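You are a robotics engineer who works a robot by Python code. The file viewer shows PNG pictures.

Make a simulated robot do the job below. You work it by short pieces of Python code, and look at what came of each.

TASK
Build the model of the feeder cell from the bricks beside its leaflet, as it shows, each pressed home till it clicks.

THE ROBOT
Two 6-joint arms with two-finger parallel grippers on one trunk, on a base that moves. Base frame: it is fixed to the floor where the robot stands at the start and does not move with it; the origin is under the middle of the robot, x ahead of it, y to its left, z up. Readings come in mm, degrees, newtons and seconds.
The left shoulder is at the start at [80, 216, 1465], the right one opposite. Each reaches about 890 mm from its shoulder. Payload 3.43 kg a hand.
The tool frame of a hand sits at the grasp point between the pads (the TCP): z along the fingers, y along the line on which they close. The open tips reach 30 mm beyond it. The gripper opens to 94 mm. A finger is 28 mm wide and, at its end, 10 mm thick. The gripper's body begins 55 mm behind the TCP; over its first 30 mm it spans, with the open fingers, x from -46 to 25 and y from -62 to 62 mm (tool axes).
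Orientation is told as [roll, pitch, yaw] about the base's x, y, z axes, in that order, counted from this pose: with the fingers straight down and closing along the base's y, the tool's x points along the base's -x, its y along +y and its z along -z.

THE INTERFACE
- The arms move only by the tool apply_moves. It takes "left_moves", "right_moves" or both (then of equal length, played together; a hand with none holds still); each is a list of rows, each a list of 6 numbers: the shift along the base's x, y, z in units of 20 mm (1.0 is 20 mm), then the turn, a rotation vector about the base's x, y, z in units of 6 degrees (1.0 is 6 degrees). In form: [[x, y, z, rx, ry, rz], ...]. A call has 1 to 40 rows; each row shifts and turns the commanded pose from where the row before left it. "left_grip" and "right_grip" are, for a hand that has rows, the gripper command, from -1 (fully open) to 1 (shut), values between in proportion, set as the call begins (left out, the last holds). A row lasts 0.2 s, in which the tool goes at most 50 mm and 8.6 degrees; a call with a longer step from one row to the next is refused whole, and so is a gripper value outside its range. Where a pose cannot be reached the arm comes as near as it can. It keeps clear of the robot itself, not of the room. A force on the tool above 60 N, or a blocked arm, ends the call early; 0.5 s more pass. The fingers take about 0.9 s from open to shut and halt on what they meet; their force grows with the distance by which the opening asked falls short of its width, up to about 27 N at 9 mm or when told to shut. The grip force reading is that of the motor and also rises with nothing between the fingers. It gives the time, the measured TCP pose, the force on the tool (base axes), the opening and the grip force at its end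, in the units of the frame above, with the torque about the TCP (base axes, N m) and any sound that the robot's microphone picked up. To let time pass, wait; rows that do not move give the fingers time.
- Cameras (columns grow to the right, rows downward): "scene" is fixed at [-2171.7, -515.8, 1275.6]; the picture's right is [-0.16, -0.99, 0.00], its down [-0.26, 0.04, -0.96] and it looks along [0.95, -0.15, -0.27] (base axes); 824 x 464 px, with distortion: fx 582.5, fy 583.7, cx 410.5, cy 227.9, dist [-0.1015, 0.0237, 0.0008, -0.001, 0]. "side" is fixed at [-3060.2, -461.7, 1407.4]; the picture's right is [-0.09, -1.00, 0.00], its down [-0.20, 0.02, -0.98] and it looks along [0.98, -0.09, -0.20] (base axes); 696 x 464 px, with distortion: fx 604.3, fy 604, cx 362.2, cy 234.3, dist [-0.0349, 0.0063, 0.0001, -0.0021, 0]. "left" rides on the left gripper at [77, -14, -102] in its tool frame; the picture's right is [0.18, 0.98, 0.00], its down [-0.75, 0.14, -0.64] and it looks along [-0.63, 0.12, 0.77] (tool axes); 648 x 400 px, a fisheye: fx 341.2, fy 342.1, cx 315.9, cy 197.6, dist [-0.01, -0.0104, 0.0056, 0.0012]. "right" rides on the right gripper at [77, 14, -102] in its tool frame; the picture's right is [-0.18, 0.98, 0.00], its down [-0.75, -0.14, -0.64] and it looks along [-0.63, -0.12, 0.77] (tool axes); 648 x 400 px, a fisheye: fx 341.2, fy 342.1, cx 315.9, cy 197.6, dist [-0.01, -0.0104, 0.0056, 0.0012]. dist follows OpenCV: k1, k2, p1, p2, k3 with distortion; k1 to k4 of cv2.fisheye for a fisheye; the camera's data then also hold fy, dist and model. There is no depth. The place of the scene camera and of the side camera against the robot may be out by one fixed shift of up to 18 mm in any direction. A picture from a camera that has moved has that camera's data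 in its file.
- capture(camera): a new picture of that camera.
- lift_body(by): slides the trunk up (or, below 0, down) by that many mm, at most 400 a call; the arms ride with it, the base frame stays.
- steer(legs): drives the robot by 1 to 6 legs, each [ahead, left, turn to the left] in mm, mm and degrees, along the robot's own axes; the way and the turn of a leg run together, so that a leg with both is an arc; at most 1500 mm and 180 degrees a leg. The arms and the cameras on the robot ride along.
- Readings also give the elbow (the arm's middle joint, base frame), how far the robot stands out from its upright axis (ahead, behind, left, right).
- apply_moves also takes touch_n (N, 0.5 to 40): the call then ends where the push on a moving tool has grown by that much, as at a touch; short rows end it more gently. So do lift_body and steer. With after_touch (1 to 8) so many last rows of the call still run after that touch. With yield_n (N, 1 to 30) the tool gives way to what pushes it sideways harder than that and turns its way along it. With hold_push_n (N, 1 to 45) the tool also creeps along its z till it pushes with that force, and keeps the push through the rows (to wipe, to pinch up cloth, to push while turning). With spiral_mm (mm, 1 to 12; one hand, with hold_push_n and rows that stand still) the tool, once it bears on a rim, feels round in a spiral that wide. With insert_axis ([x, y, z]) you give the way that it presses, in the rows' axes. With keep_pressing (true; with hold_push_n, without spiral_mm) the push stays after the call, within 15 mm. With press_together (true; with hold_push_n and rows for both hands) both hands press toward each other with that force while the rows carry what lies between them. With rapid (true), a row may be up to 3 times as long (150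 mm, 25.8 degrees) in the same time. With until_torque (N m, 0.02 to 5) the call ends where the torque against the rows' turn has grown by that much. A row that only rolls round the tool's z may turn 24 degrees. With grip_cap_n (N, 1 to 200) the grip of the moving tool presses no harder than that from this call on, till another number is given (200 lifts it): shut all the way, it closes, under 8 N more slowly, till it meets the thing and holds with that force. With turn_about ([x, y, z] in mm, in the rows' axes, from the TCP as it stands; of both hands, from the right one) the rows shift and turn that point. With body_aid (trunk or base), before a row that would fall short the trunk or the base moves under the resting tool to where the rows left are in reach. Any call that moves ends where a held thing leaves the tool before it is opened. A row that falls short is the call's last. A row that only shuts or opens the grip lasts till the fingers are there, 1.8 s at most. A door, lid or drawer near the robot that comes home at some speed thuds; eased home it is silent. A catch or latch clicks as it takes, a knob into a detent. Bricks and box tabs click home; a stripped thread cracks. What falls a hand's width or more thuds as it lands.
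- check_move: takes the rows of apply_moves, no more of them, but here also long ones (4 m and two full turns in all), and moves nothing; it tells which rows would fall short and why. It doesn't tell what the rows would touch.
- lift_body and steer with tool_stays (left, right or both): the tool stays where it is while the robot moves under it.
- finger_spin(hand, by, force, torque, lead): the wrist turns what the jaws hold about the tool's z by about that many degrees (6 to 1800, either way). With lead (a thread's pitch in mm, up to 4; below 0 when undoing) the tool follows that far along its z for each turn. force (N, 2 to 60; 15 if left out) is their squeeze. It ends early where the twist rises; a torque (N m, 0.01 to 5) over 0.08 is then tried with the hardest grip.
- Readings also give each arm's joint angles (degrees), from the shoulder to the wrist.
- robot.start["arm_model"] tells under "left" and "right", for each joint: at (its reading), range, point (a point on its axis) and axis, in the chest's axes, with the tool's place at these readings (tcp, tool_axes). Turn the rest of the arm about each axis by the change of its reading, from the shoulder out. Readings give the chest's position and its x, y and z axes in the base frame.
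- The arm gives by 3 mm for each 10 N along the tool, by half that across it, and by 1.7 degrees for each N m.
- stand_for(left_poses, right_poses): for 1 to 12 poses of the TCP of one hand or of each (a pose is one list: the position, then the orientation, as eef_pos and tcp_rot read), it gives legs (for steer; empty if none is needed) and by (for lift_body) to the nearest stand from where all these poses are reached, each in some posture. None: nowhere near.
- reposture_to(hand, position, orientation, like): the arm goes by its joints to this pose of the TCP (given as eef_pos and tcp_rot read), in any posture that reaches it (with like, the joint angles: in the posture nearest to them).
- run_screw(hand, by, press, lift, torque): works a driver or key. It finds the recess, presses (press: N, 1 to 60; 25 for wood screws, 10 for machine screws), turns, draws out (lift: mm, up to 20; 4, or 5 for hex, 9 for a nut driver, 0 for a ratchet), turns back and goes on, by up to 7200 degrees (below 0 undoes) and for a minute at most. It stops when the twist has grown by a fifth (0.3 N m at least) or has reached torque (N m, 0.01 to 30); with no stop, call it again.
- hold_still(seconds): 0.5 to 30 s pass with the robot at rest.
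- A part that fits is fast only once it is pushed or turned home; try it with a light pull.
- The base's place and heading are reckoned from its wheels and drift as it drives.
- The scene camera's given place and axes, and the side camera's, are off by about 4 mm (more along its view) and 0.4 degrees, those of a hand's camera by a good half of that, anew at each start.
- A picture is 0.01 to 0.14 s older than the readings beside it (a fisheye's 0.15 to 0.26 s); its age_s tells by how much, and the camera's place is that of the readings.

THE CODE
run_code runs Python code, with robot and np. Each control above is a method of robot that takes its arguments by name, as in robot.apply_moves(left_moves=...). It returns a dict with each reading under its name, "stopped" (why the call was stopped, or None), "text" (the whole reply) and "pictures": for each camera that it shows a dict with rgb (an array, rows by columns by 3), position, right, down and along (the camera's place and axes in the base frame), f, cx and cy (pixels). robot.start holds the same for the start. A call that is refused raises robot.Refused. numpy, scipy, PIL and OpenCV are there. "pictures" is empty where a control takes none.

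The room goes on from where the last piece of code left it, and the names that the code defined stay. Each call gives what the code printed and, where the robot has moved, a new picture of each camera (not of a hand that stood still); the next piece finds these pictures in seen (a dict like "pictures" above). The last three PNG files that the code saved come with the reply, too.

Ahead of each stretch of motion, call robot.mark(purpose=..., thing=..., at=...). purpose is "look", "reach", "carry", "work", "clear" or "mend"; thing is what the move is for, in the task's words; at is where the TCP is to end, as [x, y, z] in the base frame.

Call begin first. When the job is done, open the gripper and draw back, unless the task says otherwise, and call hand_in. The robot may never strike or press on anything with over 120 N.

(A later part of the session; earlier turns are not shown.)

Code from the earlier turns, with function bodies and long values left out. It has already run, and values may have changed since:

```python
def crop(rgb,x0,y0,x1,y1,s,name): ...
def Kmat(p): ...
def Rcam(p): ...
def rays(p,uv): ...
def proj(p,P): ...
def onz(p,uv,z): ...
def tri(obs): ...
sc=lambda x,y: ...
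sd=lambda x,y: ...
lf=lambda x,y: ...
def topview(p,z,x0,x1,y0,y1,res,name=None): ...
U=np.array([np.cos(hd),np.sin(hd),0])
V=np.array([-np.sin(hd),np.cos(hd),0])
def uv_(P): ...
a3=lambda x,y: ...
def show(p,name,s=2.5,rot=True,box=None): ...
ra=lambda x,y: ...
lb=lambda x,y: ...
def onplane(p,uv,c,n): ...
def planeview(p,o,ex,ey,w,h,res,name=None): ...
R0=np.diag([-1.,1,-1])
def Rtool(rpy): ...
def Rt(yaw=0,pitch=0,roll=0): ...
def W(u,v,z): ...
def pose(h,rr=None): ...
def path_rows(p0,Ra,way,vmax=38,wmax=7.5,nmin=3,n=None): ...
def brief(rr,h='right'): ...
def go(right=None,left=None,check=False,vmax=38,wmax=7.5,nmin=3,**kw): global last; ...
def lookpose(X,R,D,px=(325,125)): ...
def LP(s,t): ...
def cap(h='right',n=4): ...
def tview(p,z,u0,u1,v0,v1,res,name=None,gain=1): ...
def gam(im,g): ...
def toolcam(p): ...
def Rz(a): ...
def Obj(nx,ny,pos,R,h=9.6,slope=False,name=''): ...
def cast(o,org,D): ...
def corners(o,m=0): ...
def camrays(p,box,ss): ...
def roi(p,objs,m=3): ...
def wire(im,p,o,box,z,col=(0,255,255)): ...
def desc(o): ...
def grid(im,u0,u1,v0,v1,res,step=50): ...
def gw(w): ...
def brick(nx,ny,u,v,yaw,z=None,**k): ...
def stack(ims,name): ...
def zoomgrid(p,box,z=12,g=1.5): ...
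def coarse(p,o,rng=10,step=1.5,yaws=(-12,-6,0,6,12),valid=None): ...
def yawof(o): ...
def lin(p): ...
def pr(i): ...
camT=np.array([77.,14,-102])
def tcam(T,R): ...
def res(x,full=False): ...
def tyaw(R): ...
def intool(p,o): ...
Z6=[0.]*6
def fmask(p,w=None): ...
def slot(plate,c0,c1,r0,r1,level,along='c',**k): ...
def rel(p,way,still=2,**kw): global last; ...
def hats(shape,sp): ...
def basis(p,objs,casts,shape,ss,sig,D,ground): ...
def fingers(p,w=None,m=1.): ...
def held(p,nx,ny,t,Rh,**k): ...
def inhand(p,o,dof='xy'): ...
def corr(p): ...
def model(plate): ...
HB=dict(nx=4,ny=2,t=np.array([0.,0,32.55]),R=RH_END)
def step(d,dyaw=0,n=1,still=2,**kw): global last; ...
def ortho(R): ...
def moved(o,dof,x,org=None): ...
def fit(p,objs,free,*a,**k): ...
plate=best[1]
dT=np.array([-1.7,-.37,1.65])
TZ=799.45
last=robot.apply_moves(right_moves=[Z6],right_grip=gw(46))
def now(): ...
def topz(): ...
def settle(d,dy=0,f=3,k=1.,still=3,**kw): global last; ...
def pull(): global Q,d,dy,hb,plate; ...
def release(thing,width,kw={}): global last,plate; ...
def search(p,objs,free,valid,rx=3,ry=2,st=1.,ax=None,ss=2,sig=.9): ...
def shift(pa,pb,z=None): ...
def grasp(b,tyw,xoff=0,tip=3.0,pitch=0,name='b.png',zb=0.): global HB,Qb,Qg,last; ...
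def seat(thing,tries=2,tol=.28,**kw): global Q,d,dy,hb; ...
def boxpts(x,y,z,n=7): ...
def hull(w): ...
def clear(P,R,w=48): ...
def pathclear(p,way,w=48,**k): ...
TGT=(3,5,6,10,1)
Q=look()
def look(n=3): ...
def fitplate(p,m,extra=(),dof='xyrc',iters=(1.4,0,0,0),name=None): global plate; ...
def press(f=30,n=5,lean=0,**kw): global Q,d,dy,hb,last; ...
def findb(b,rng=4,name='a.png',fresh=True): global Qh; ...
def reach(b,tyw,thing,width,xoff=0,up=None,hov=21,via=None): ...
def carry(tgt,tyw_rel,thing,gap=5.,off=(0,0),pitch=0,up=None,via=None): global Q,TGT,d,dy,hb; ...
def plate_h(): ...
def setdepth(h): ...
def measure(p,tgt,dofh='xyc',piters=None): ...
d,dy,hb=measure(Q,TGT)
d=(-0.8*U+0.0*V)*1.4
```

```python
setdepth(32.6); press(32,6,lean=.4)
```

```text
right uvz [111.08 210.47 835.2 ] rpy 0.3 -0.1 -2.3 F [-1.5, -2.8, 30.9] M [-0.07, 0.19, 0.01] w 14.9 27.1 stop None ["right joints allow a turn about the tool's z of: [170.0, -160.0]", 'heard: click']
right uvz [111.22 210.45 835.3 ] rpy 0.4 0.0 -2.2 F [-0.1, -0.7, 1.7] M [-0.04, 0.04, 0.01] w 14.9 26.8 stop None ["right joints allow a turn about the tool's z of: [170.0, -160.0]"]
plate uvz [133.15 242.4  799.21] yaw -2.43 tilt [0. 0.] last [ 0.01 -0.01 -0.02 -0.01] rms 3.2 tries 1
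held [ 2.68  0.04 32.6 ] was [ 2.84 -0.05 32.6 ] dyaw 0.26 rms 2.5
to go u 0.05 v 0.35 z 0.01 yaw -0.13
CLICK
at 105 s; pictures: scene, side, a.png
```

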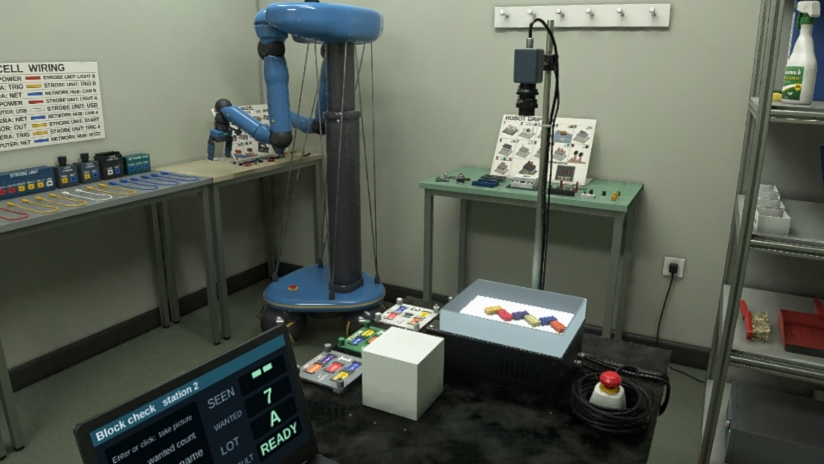

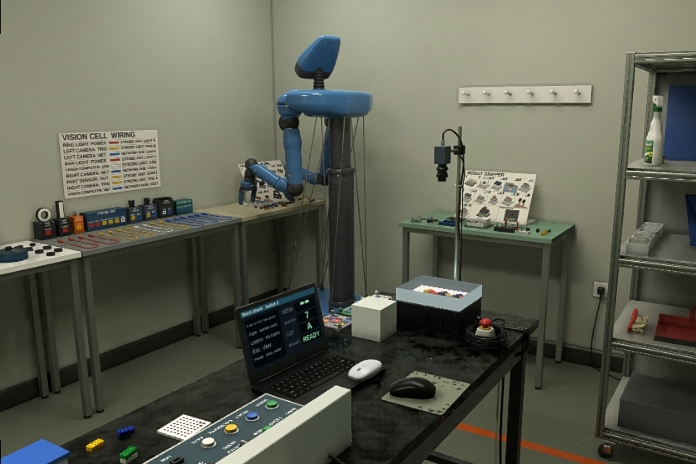

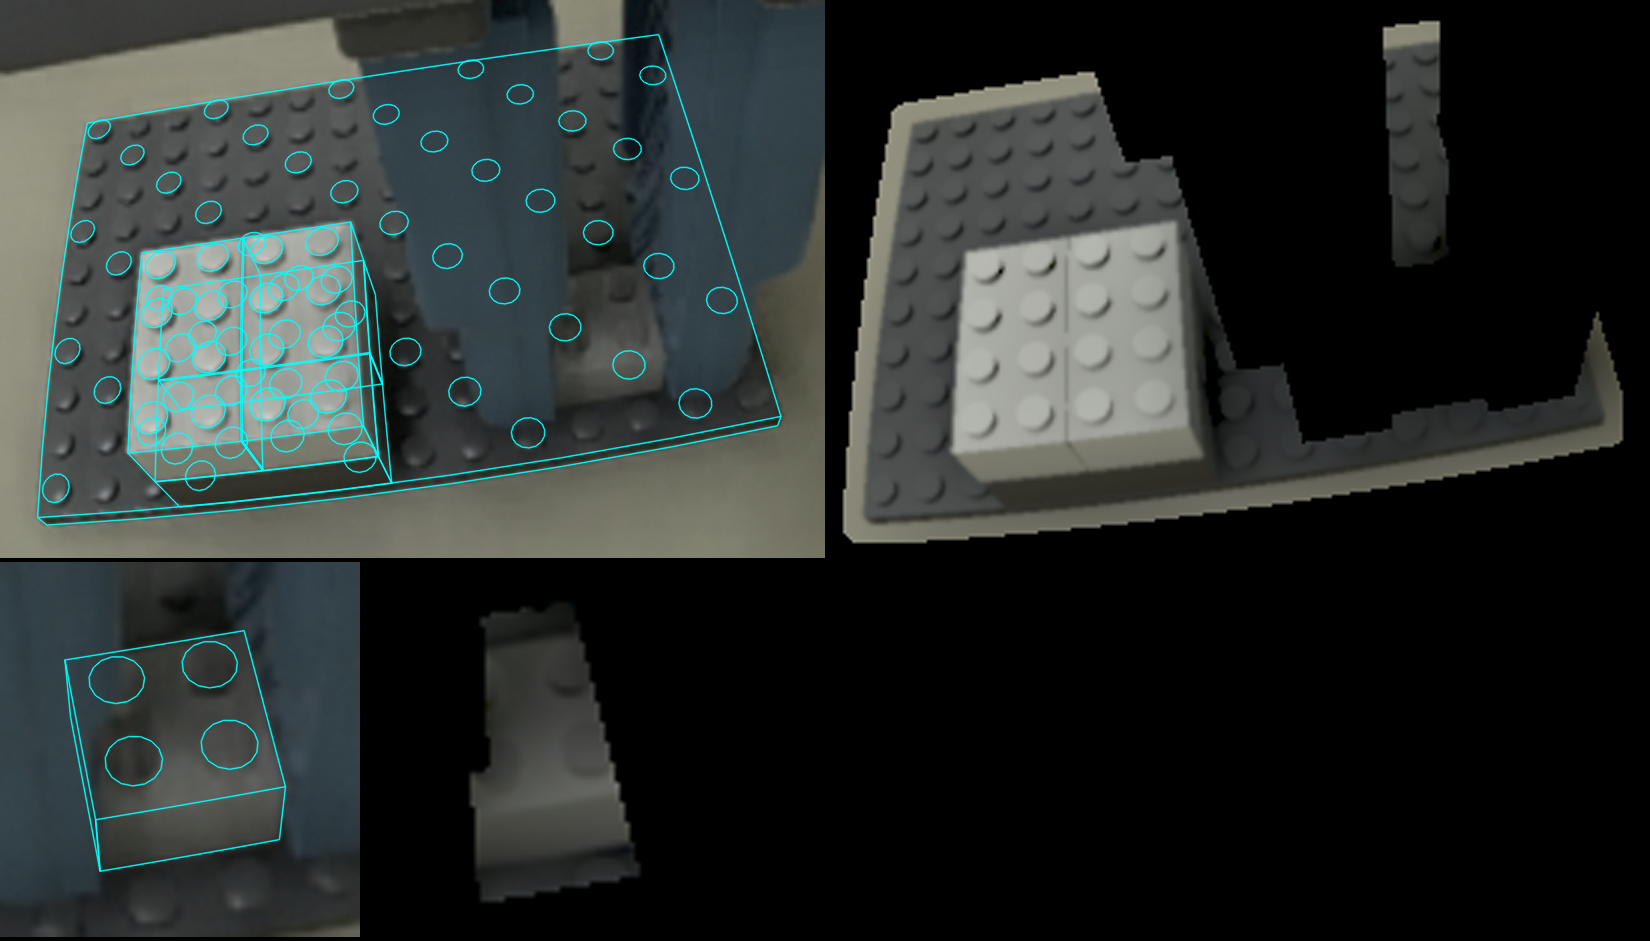

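```python
def grasp(b,tyw,xoff=0,tip=3.1,pitch=0,name='b.png',zb=0.,wsize=None):
    global last,HB,Qg,Qb
    R=Rt(tyw,pitch); G=b['pos']+[0,0,tip]-Rt(tyw)[:,0]*xoff-R[:,2]*30
    rel(Qh,[(G+[0,0,10],R),(G,R)],vmax=12,still=2); z1=pose('right')[0][2]
    Qb=look(); m=fmask(Qb); o=search(Qb,[b],[0],m,3,2)
    o,i0=fit(Qb,o,[0],'xyc',valid=m,iters=(1,0)); o,i0=fit(Qb,o,[0],'xyrc',valid=m,iters=(0,0,0),name='',zoom=5); b0=o[0]
    hv=Qb['tp'][2]-b0['pos'][2]; print('before closing',intool(Qb,b0)[0],'dyaw %.2f'%((yawof(b0)-tyaw(Qb['tR'])+45)%90-45),'rms %.1f'%i0['rms'])
    last=robot.apply_moves(right_moves=[Z6,Z6],right_grip=1.); brief(last); z2=pose('right')[0][2]
    Qg=look(); m=fmask(Qg); sh=shift(Qb,Qg); dz=sh[0][2] if sh else 0.
    zs=np.array([Qb['tp'][2]+dz,Qg['tp'][2]])-TZ
    Rl=Rt(tyw).T@b['R']; k=np.round(np.degrees(np.arctan2((R0.T@Rl)[1,0],(R0.T@Rl)[0,0]))/90)*90
    Rh=R.T@Rt(tyw)@R0@Rz(k)
    if wsize is None: wsize=.15 if b['nx']==2 else .5
    h=(1-wsize)*np.mean(zs)+wsize*(hv+dz+zb); rw=b0['pos']-Qb['tp']; ray=b0['pos']-Qb['position']; rw=rw+ray*((-h-rw[2])/ray[2])
    t0=Qb['tR'].T@rw; t0[1]=0
    o=search(Qg,[held(Qg,b['nx'],b['ny'],t0,Rh,slope=b['slope'])],[0],m,1.4,0,.7)
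    o,i=fit(Qg,o,[0],'xyc',valid=m,iters=(1,0,0),name='',zoom=5,prior=[1,1,.5]); t=intool(Qg,o[0])[0]
    stack([i0['img'],i['img']],name)
    print('heights',zs,'by size %.2f'%(hv+dz),'dz %.2f'%dz,'expected',t0,'in hand',t,'dyaw %.2f'%i['tot'][2],'sd',i['sd'],'rms %.1f'%i['rms'])
    HB=dict(nx=b['nx'],ny=b['ny'],t=t,R=Rh,slope=b['slope'])
    assert last['right_gripper_width']>12 and last['right_grasp_force']>20
BIAS=np.zeros(3)
def seat(thing,tries=3,**kw):
    """settle on the studs; slide on till the brick has dropped onto them"""
    global Q,d,dy,hb
    robot.mark(purpose='work',thing=thing,at=(Q['tp']+d).round().tolist())
    for k in range(tries):
        e=d-BIAS; e=e*1.4 if k else e-U*.08*(-d[2]-1.5)
        settle(e,dy*.5 if abs(dy)>.5 else 0,f=4,still=3 if k else 5,**kw)
        Q=look(); d,dy,hb=measure(Q,TGT); e=d-BIAS
        if (np.hypot(*e[:2])<.3 or (np.hypot(*e[:2])<.5 and e[2]>-1.35)) and abs(dy)<1.2 and e[2]>-2: return True
    return False
BIAS=V*.3
release('first white 2x2 brick',26)
b=brick(2,2,50.3,121,36.5)
reach(b,36.5,'second white 2x2 brick',32,xoff=2)
b=findb(b); grasp(b,yawof(b),xoff=2,zb=-1.5)
```

```text
right uvz [109.12 210.72 834.5 ] rpy 0.0 -0.2 -2.3 F [-0.3, -0.5, 0.9] M [-0.02, 0.03, 0.0] w 26.1 0.1 stop None ["right joints allow a turn about the tool's z of: [170.0, -160.0]"]
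right uvz [ 51.82 121.82 852.8 ] rpy 0.1 0.0 37.0 F [0.3, 0.4, 0.3] M [-0.02, 0.06, -0.02] w 32.1 0.0 stop None ["right joints allow a turn about the tool's z of: [230.0, -110.0]"]
brick uvz [ 49.17 120.77 799.45] yaw 37.30 tilt [0. 0.] | free depth uvz [ 49.51 120.97 798.64] yaw 37.35 tilt [0. 0.] rms 3.3 tp [ 51.33 122.15 853.02]
right uvz [ 51.64 122.06 832.7 ] rpy 0.1 0.0 36.9 F [0.0, 0.6, 1.1] M [0.01, -0.03, -0.03] w 32.1 0.1 stop None ["right joints allow a turn about the tool's z of: [230.0, -110.0]"]
before closing [ 1.34 -0.06 34.2 ] dyaw -0.39 rms 2.6
right uvz [ 51.78 122.04 832.5 ] rpy 0.1 0.0 36.9 F [-0.5, 0.6, -0.2] M [0.02, 0.02, -0.01] w 14.6 27.1 stop None ["right joints allow a turn about the tool's z of: [230.0, -110.0]"]
heights [33.7  33.47] by size 34.23 dz 0.03 expected [ 1.75  0.   33.45] in hand [ 1.9  -0.2  33.45] dyaw 0.32 sd [0.11 0.05 0.41] rms 2.5
at 110 s; pictures: scene, right, side, a.png, b.png
```

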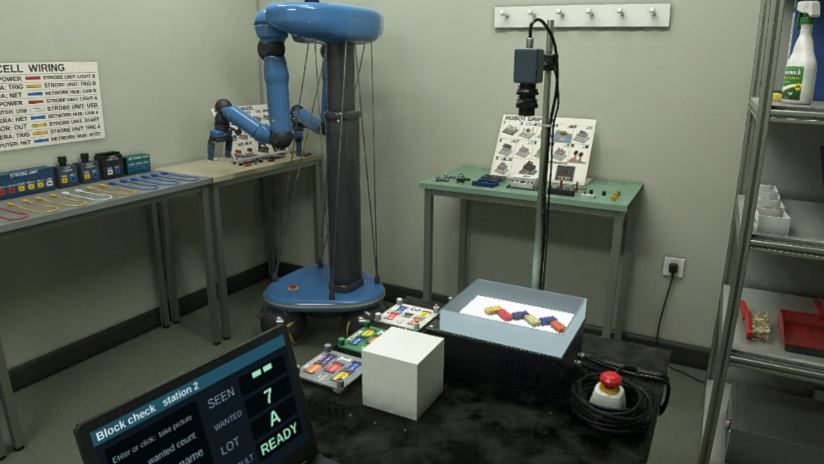

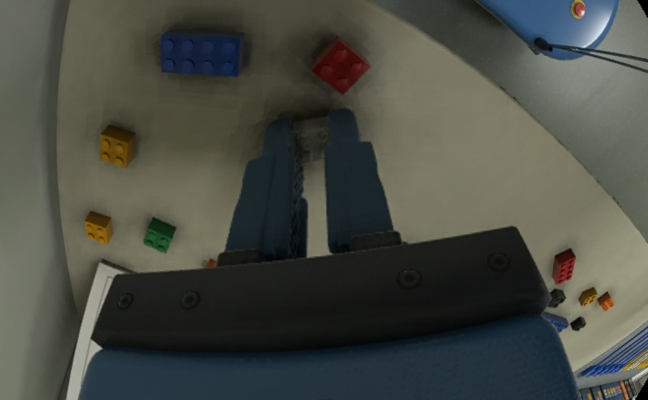

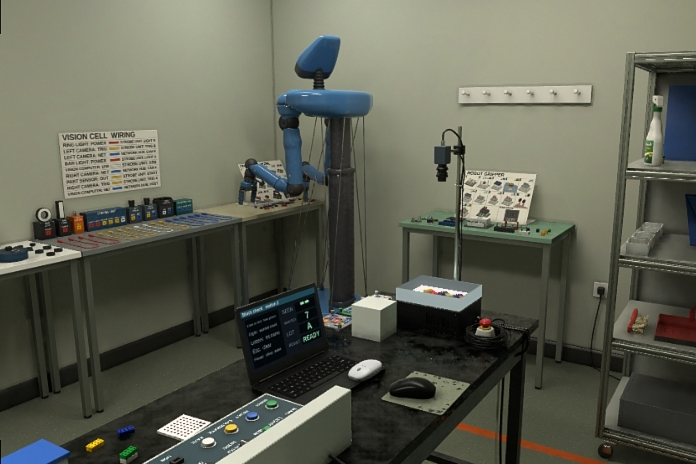

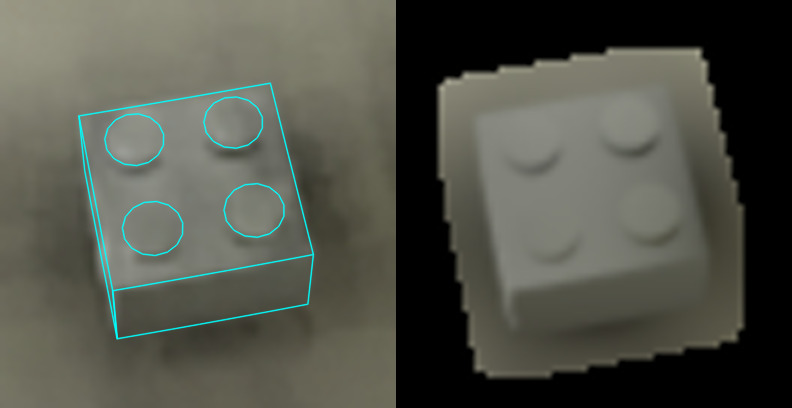

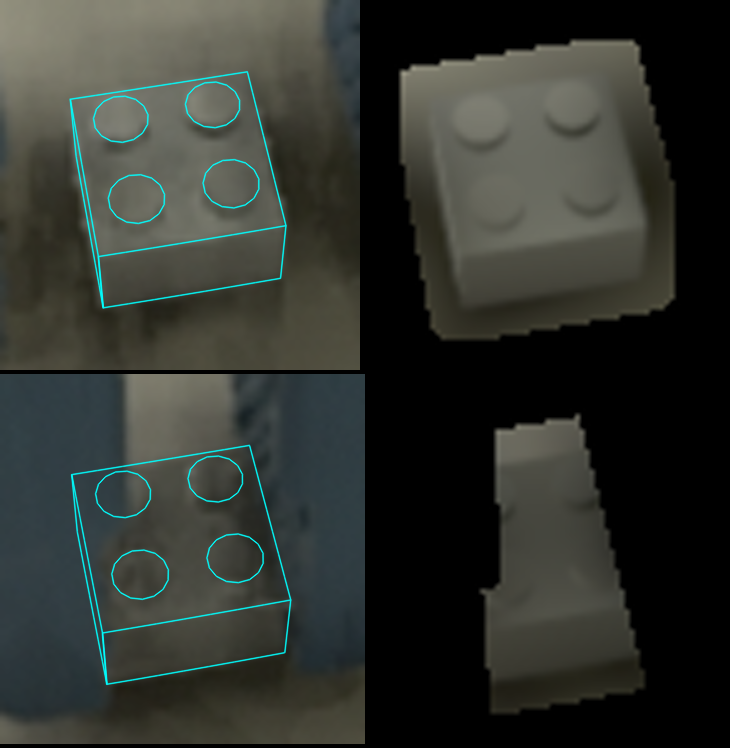

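```python
def locate(p,b,rng=8):
    m=fmask(p); o,i=fit(p,[coarse(p,b,rng,valid=m)],[0],'xyc',valid=m,iters=(2,1.4,1,0,0)); print(desc(o[0]),'rms %.1f'%i['rms']); return o[0]
K={}
K['red']=locate(Qg,brick(2,2,17,110,-10)); K['blueB']=locate(Qg,brick(4,2,36,62,25)); K['y1']=locate(Qg,brick(2,2,93,34,3)); K['y2']=locate(Qg,brick(2,2,162,26,3)); K['green']=locate(Qg,brick(2,2,147,66,-5))
plate['pos']=W(132.8,242.6,TZ)
carry((10,12,7,9,1),0,'second white 2x2 brick',gap=4.5)
ok=seat('second white 2x2 brick',1); print(ok)
```

```text
uvz [ 15.15 114.96 799.45] yaw -12.91 tilt [0. 0.] rms 2.4
uvz [ 32.3   63.18 799.45] yaw 17.52 tilt [0. 0.] rms 1.8
uvz [ 92.66  33.97 799.45] yaw 3.39 tilt [0. 0.] rms 2.0
uvz [160.43  24.87 799.45] yaw 5.75 tilt [0. 0.] rms 2.0
uvz [145.57  65.95 799.45] yaw -6.24 tilt [0. 0.] rms 2.1
right uvz [110.45 212.76 850.2 ] rpy 0.0 0.2 -2.2 F [-0.4, -0.1, -0.6] M [0.0, 0.01, -0.01] w 14.6 27.4 stop None ["right joints allow a turn about the tool's z of: [170.0, -160.0]"]
plate uvz [132.73 243.92 798.78] yaw -2.40 tilt [0. 0.] last [ 0.   -0.    0.02 -0.01] rms 3.0 tries 1
held [ 1.91 -0.12 33.45] was [ 1.9  -0.2  33.45] dyaw -0.03 rms 3.3
to go u -0.66 v -0.10 z -5.64 yaw -0.27
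right uvz [109.11 211.22 846.4 ] rpy -0.1 0.2 -2.2 F [-0.4, -1.2, 3.1] M [-0.01, 0.0, 0.02] w 14.6 26.9 stop None ["right joints allow a turn about the tool's z of: [170.0, -160.0]"]
plate uvz [132.72 243.42 799.01] yaw -2.48 tilt [0. 0.] last [ 0.02 -0.02 -0.05 -0.01] rms 3.1 tries 1
held [ 1.92 -0.24 33.45] was [ 1.9  -0.2  33.45] dyaw 0.2 rms 3.2
to go u 0.24 v 0.75 z -1.60 yaw -0.34
False
at 114 s; pictures: scene, right, side, a.png
```

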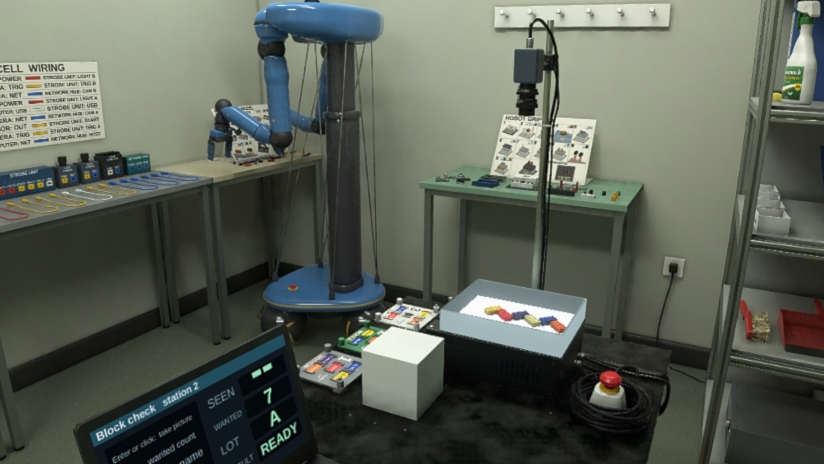

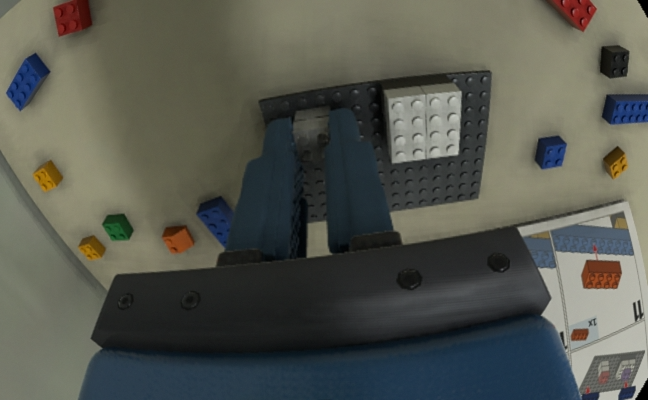

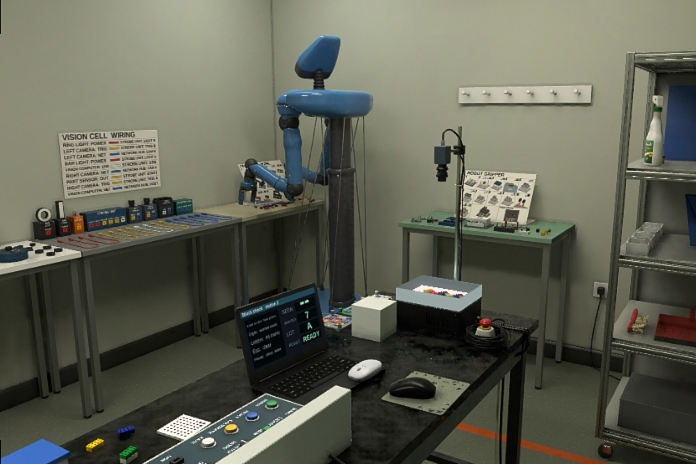

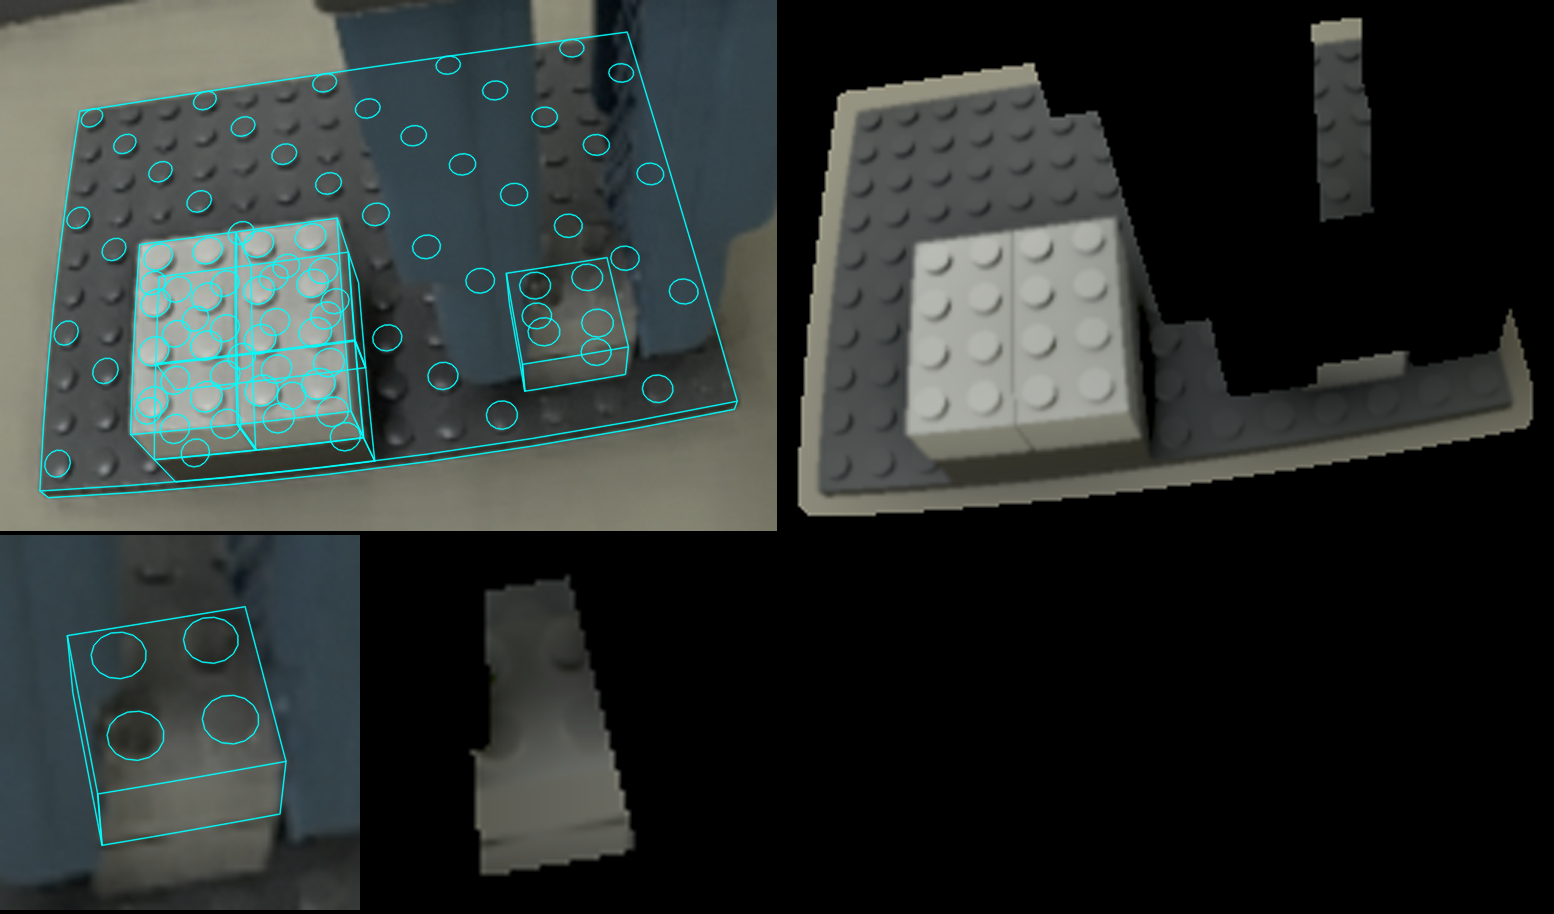

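```python
def slide(k=1.4,**kw):
    global Q,d,dy,hb
    settle((d-BIAS)*k,0,f=4,still=3,**kw); z0=d[2]
    Q=look(); d,dy,hb=measure(Q,TGT); e=d-BIAS
    return (np.hypot(*e[:2])<.3 or (np.hypot(*e[:2])<.5 and (e[2]>-1.35 or d[2]-z0>.35))) and e[2]>-2
if slide(): press(31,6,lean=.4)
```

```text
right uvz [109.21 211.42 846.4 ] rpy -0.1 0.2 -2.2 F [-0.3, -0.4, 3.1] M [-0.07, -0.01, 0.0] w 14.6 27.3 stop None ["right joints allow a turn about the tool's z of: [170.0, -160.0]"]
plate uvz [132.76 243.46 798.94] yaw -2.46 tilt [0. 0.] last [ 0.01  0.   -0.01 -0.  ] rms 3.3 tries 4
held [ 1.92 -0.25 33.45] was [ 1.9  -0.2  33.45] dyaw 0.19 rms 3.4
to go u 0.25 v 0.59 z -1.64 yaw -0.32
at 115 s; pictures: scene, side, a.png
```

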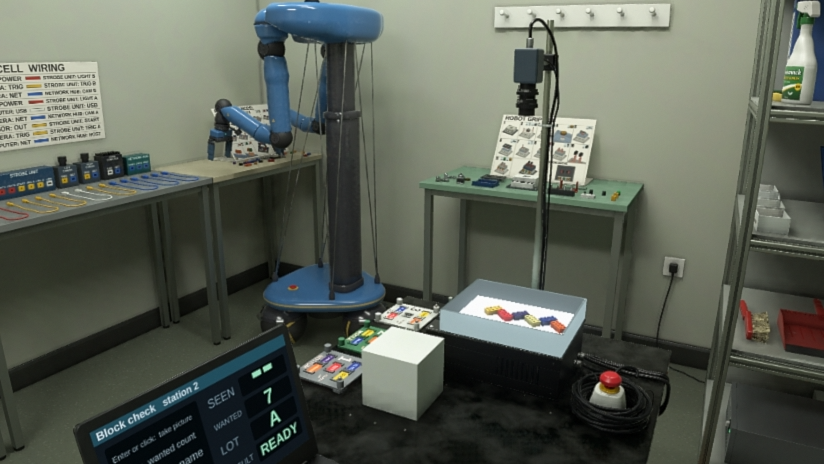

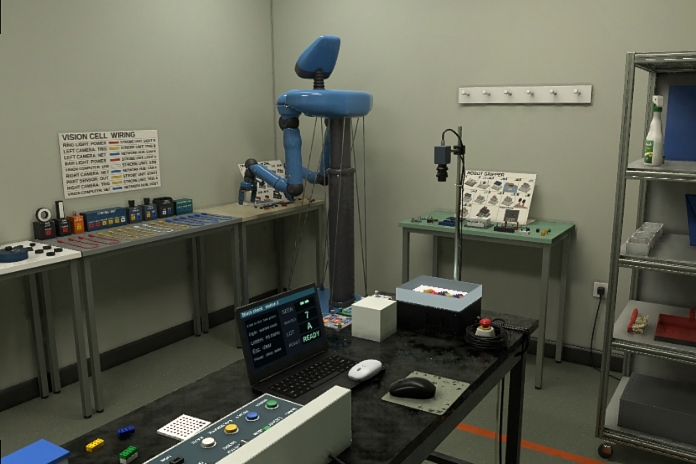

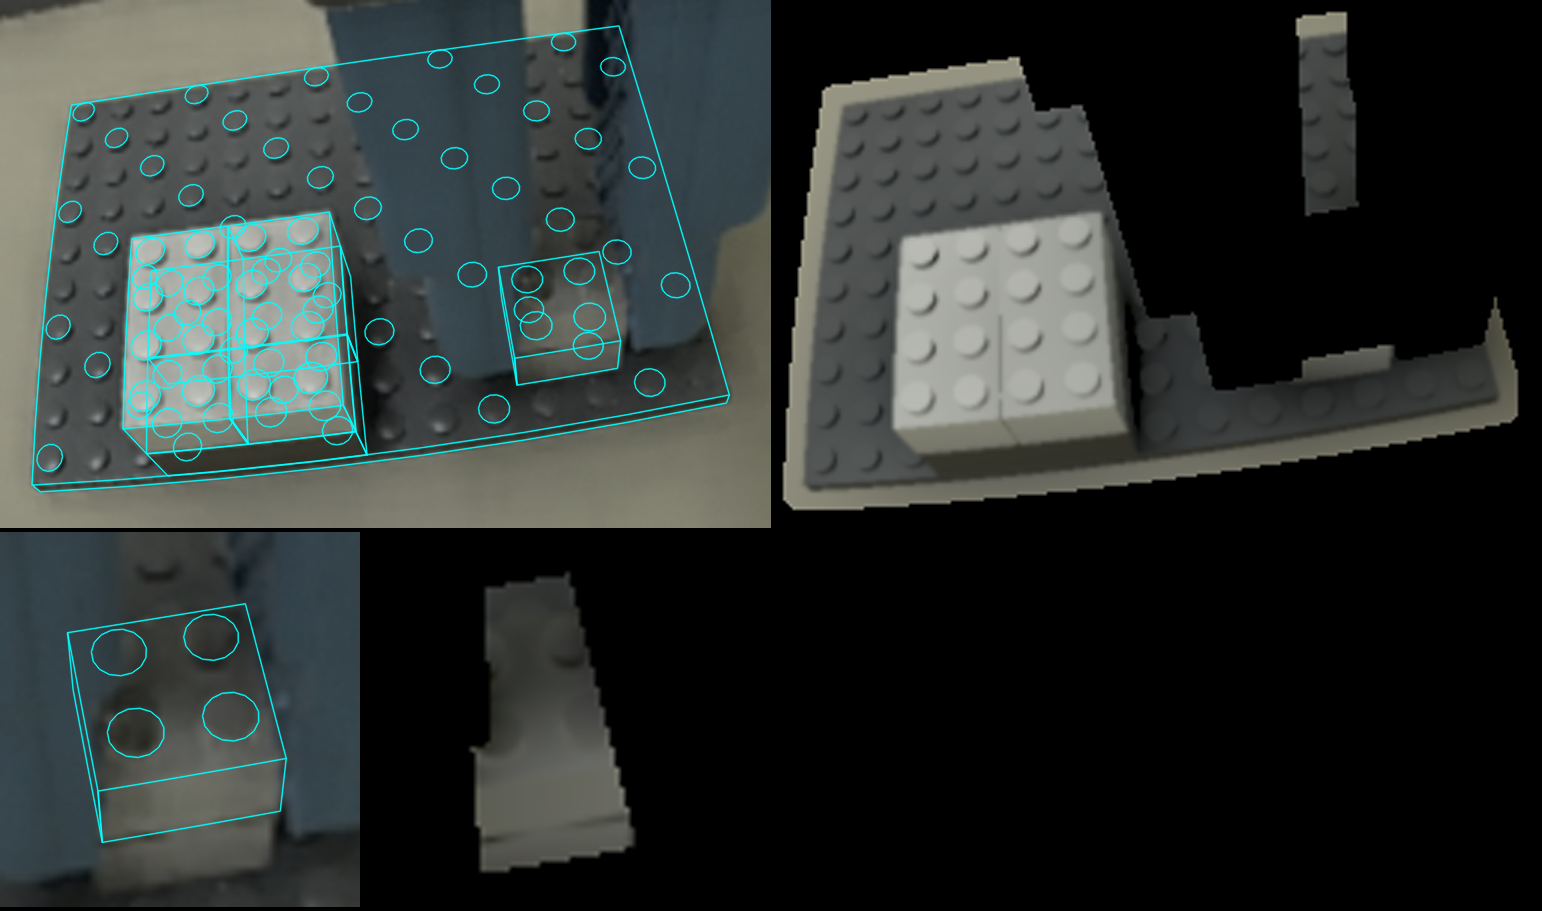

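```python
BIAS=V*.2
if slide(1.5): press(31,6,lean=.4)
```

```text
right uvz [108.99 213.02 846.5 ] rpy -0.1 0.2 -2.2 F [-0.3, -0.6, 6.0] M [-0.02, 0.01, 0.01] w 14.6 27.0 stop None ["right joints allow a turn about the tool's z of: [170.0, -160.0]"]
plate uvz [132.4  244.23 799.32] yaw -2.62 tilt [0. 0.] last [-0.   -0.    0.   -0.01] rms 2.9 tries 1
held [ 1.94 -0.2  33.44] was [ 1.9  -0.2  33.45] dyaw 0.26 rms 3.1
to go u -0.19 v 0.25 z -1.05 yaw -0.50
right uvz [108.23 214.33 844.9 ] rpy -0.1 0.3 -2.3 F [-1.4, -5.4, 29.7] M [-0.13, 0.05, -0.03] w 14.6 26.8 stop None ["right joints allow a turn about the tool's z of: [170.0, -160.0]", 'heard: click']
right uvz [108.51 214.29 844.9 ] rpy -0.1 0.4 -2.3 F [-0.4, 0.4, 0.7] M [-0.02, -0.01, -0.01] w 14.6 27.1 stop None ["right joints allow a turn about the tool's z of: [170.0, -160.0]"]
plate uvz [132.1  245.31 799.41] yaw -2.57 tilt [0. 0.] last [-0.   -0.   -0.01 -0.01] rms 3.2 tries 1
held [ 1.85 -0.25 33.45] was [ 1.9  -0.2  33.45] dyaw 0.23 rms 3.0
to go u -0.29 v 0.25 z 0.52 yaw -0.39
CLICK
at 118 s; pictures: scene, side, a.png
```

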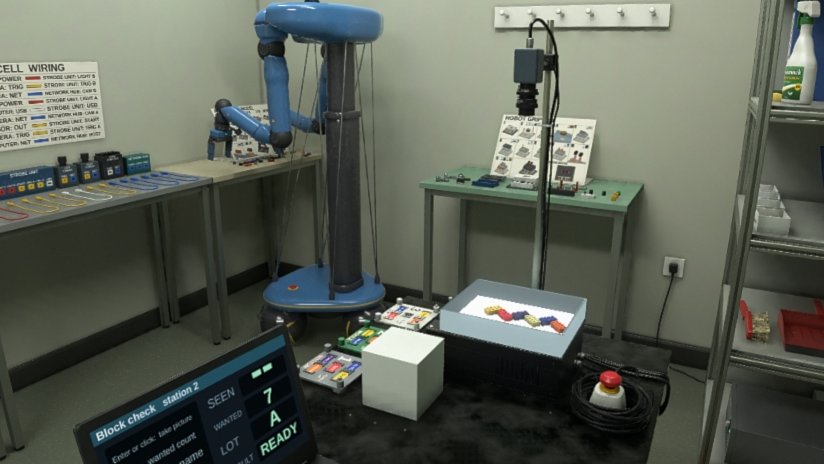

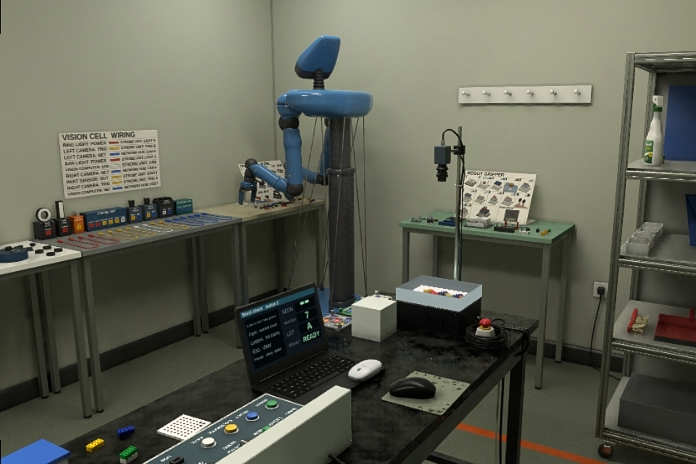

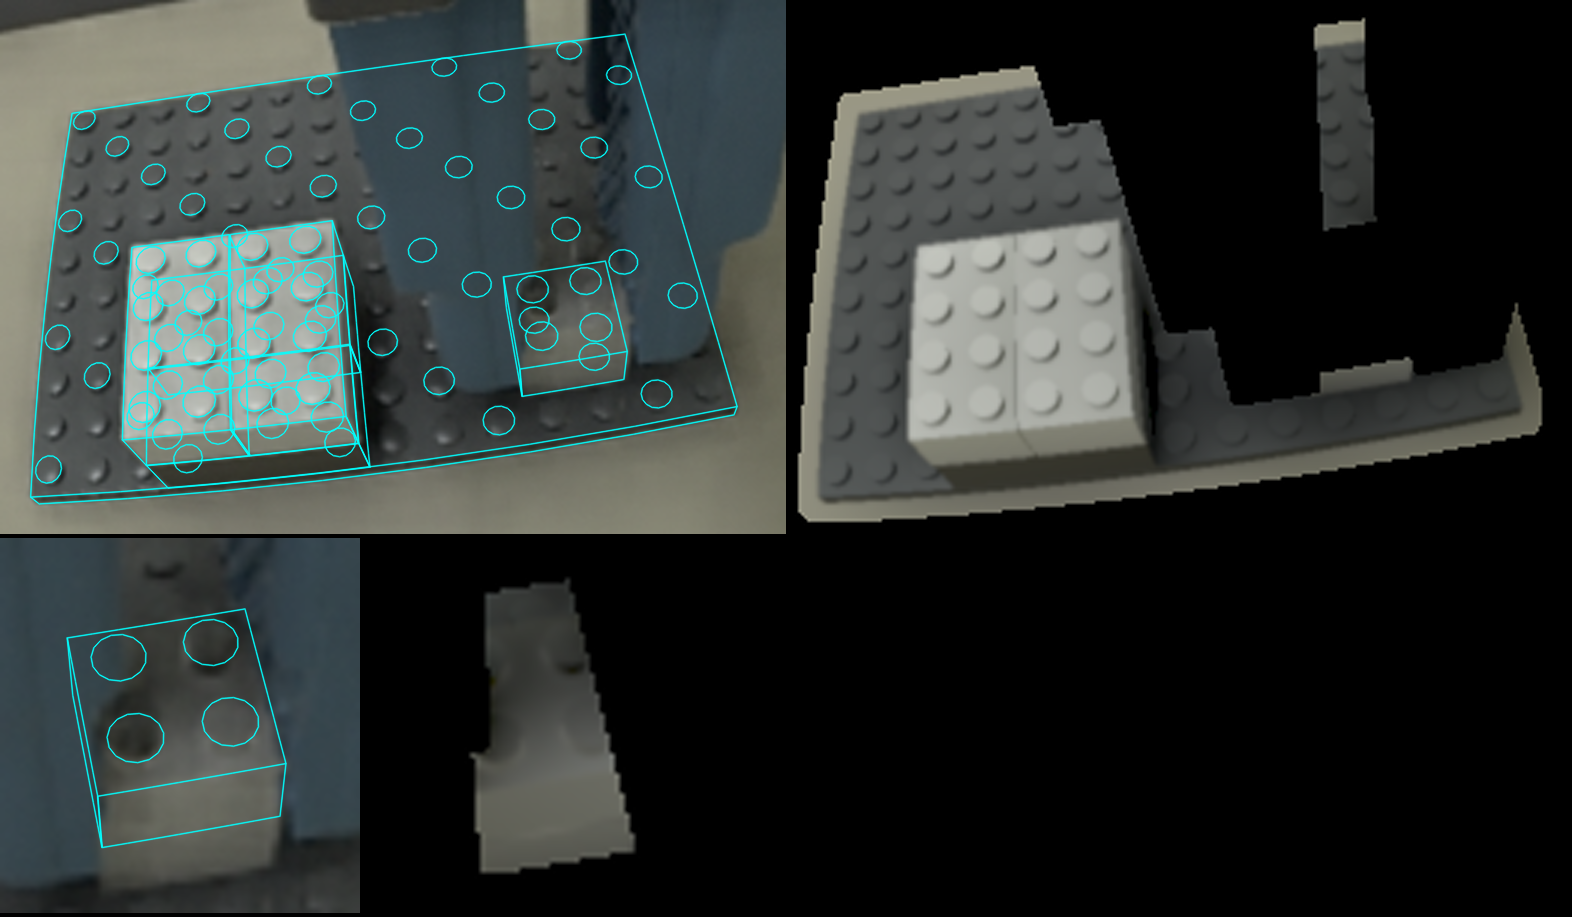

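```python
def slide(k=1.,**kw):
    global Q,d,dy,hb
    e=(d-BIAS)*[1,1,0]; settle(e*k+.55*e/np.linalg.norm(e),0,f=4,still=3,**kw); z0=d[2]
    Q=look(); d,dy,hb=measure(Q,TGT); e=d-BIAS
    return (np.hypot(*e[:2])<.3 or (np.hypot(*e[:2])<.5 and (e[2]>-1.35 or d[2]-z0>.35))) and e[2]>-2
def put(thing,f=31,lean=.4,**kw):
    ok=seat(thing,1,**kw)
    for _ in range(2):
        if ok or np.hypot(*d[:2])>2: break
        ok=slide(**kw)
    return ok and press(f,6,lean=lean,**kw)
BIAS=V*.25
release('second white 2x2 brick',26)
b=K['red']; reach(b,yawof(b),'red 2x2 brick',32,xoff=2)
b=findb(b); grasp(b,yawof(b),xoff=2,zb=-.5)
carry((10,12,7,9,2),0,'red 2x2 brick',gap=4.5)
```

```text
right uvz [108.57 214.22 844.9 ] rpy -0.1 0.3 -2.3 F [0.3, -0.8, 0.6] M [0.02, 0.03, -0.02] w 25.4 0.0 stop None ["right joints allow a turn about the tool's z of: [170.0, -160.0]"]
right uvz [ 18.31 112.36 853.3 ] rpy 0.1 0.1 -12.9 F [0.5, 0.5, -0.2] M [-0.01, -0.02, 0.02] w 31.6 0.0 stop None ["right joints allow a turn about the tool's z of: [180.0, -150.0]"]
brick uvz [ 15.6  114.83 799.45] yaw -13.47 tilt [0. 0.] | free depth uvz [ 16.17 114.59 798.11] yaw -13.35 tilt [0. 0.] rms 2.5 tp [ 17.9  112.74 852.85]
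right uvz [ 16.36 114.89 833.4 ] rpy 0.1 0.0 -13.4 F [0.8, -0.3, -0.3] M [0.02, 0.01, 0.02] w 31.6 0.1 stop None ["right joints allow a turn about the tool's z of: [180.0, -160.0]"]
before closing [ 1.18 -0.3  34.18] dyaw 0.15 rms 2.4
right uvz [ 16.44 114.95 833.2 ] rpy 0.1 0.0 -13.4 F [0.8, 0.0, -0.7] M [0.01, -0.02, -0.04] w 14.7 26.6 stop None ["right joints allow a turn about the tool's z of: [180.0, -160.0]"]
heights [33.17 33.15] by size 34.01 dz -0.17 expected [ 1.71  0.   33.21] in hand [ 1.24  0.03 33.22] dyaw -0.10 sd [0.05 0.06 0.36] rms 2.0
right uvz [108.62 214.64 858.  ] rpy -0.1 0.0 -2.7 F [0.6, -0.6, 0.4] M [0.03, -0.05, 0.01] w 14.7 26.4 stop None ["right joints allow a turn about the tool's z of: [170.0, -160.0]"]
plate uvz [131.26 243.58 799.1 ] yaw -2.60 tilt [0. 0.] last [ 0.01 -0.01 -0.03 -0.  ] rms 3.0 tries 1
held [ 1.23 -0.31 33.22] was [ 1.24  0.03 33.22] dyaw -0.1 rms 2.3
to go u -1.16 v -1.28 z -3.64 yaw 0.07
at 126 s; pictures: scene, right, side, b.png, a.png
```

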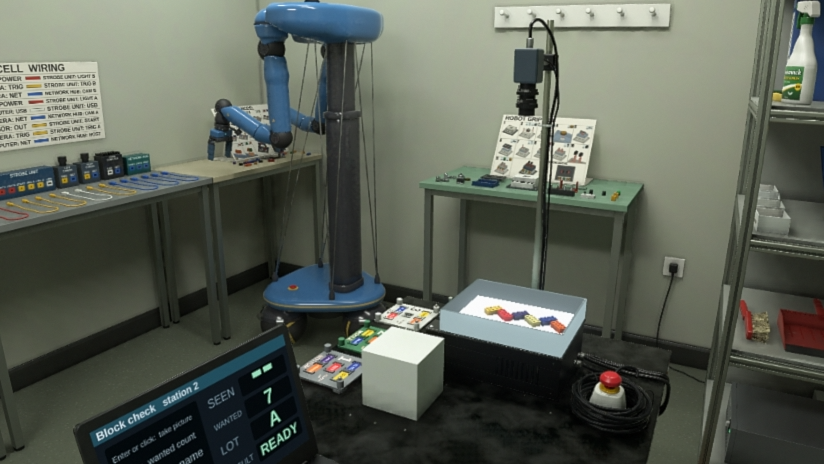

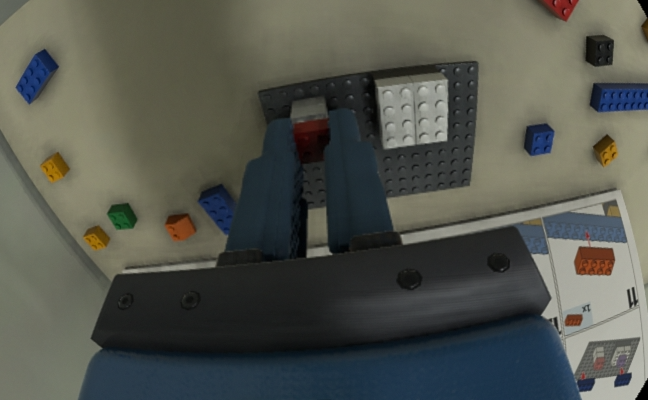

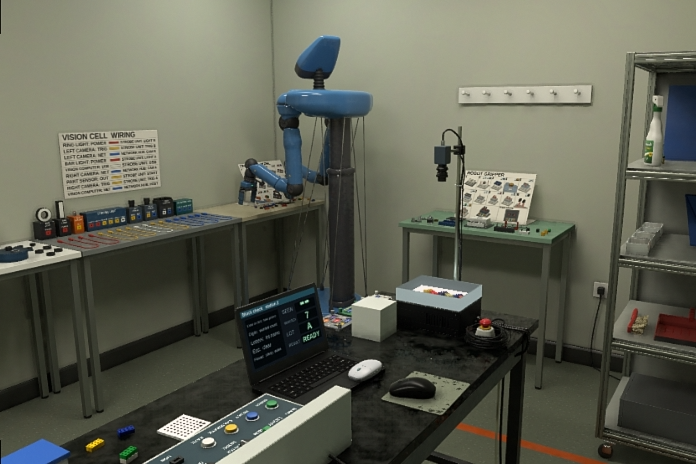

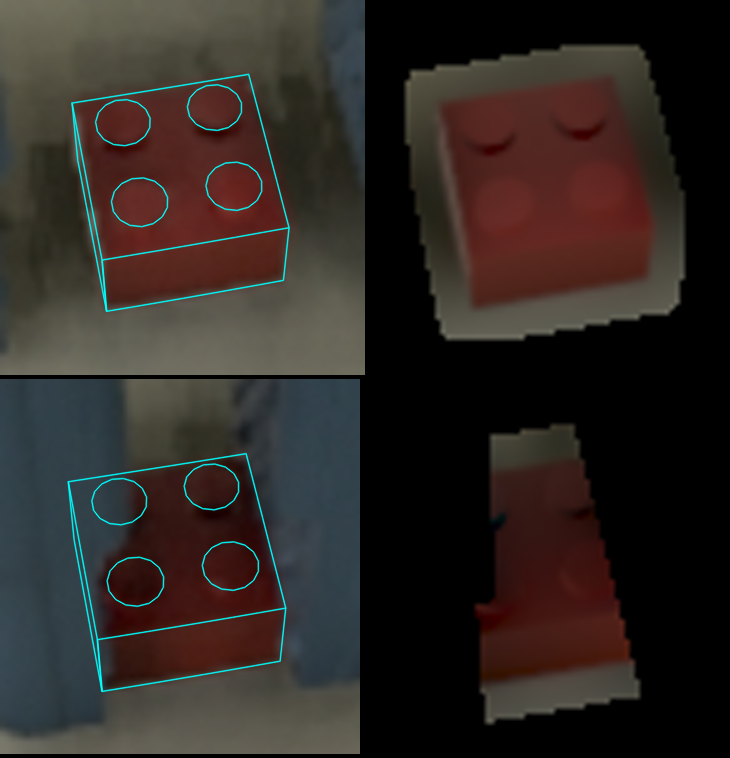

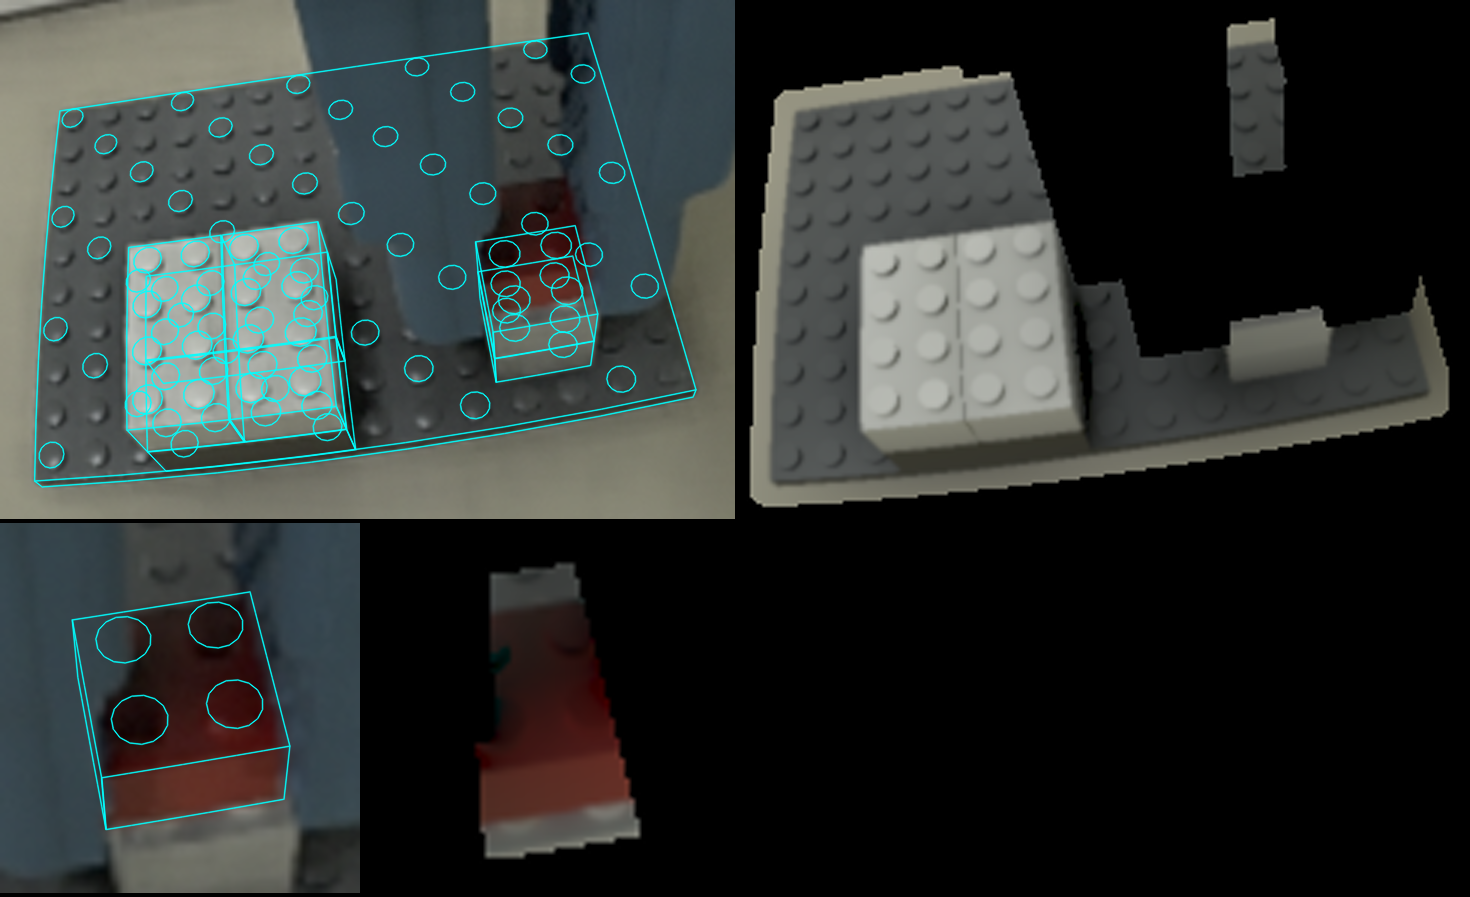

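```python
def seat(thing,tries=1,**kw):
    global Q,d,dy,hb
    robot.mark(purpose='work',thing=thing,at=(Q['tp']+d).round().tolist())
    e=(d-BIAS)*[1,1,0]; yw=dy*.7 if abs(dy)>.5 else 0
    if np.linalg.norm(e)>.6:
        step(e+.15*e/np.linalg.norm(e)+[0,0,min(0,d[2]+3)],yw,still=0); e=e*0; yw=0
    settle(e,yw,f=4,still=4,**kw)
    Q=look(); d,dy,hb=measure(Q,TGT); e=d-BIAS
    return (np.hypot(*e[:2])<.3 or (np.hypot(*e[:2])<.5 and e[2]>-1.35)) and abs(dy)<1.2 and e[2]>-2
put('red 2x2 brick')
```

```text
right uvz [107.37 212.66 859.2 ] rpy -0.1 0.0 -2.8 F [-0.6, -0.6, 0.2] M [-0.03, -0.02, 0.0] w 14.7 27.1 stop None ["right joints allow a turn about the tool's z of: [170.0, -160.0]"]
right uvz [108.33 212.89 857.2 ] rpy -0.1 0.0 -2.7 F [-0.3, -1.1, 4.0] M [-0.03, 0.05, -0.01] w 14.7 27.0 stop None ["right joints allow a turn about the tool's z of: [170.0, -160.0]"]
plate uvz [132.45 244.29 799.46] yaw -2.64 tilt [0. 0.] last [-0.01  0.01  0.02  0.  ] rms 3.1 tries 1
held [ 1.27 -0.27 33.21] was [ 1.24  0.03 33.22] dyaw -0.0 rms 2.3
to go u 0.36 v 0.88 z -1.82 yaw 0.11
right uvz [109.45 214.39 856.1 ] rpy -0.2 -0.1 -2.7 F [-0.2, -0.6, 2.3] M [-0.04, 0.03, 0.02] w 14.7 27.3 stop None ["right joints allow a turn about the tool's z of: [170.0, -160.0]"]
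plate uvz [133.19 244.55 799.53] yaw -3.48 tilt [0. 0.] last [-0.01  0.03  0.05  0.01] rms 3.1 tries 1
held [ 1.24 -0.26 33.22] was [ 1.24  0.03 33.22] dyaw 0.03 rms 2.1
to go u -0.40 v 0.21 z -1.19 yaw -0.71
right uvz [108.16 213.27 855.6 ] rpy -0.3 -0.1 -2.8 F [-0.4, -3.9, 31.2] M [-0.13, 0.04, -0.06] w 14.7 26.9 stop None ["right joints allow a turn about the tool's z of: [170.0, -160.0]", 'heard: click']
right uvz [108.63 214.14 854.5 ] rpy -0.3 0.1 -2.9 F [-0.1, -0.2, 0.7] M [0.0, -0.03, 0.0] w 14.7 27.4 stop None ["right joints allow a turn about the tool's z of: [170.0, -160.0]"]
plate uvz [132.77 244.49 799.04] yaw -3.25 tilt [0. 0.] last [-0.    0.    0.03  0.  ] rms 3.1 tries 1
held [ 1.22 -0.68 33.22] was [ 1.24  0.03 33.22] dyaw 0.01 rms 2.1
to go u -0.40 v 0.26 z 0.29 yaw -0.54
CLICK
at 131 s; pictures: scene, right, side, a.png
```

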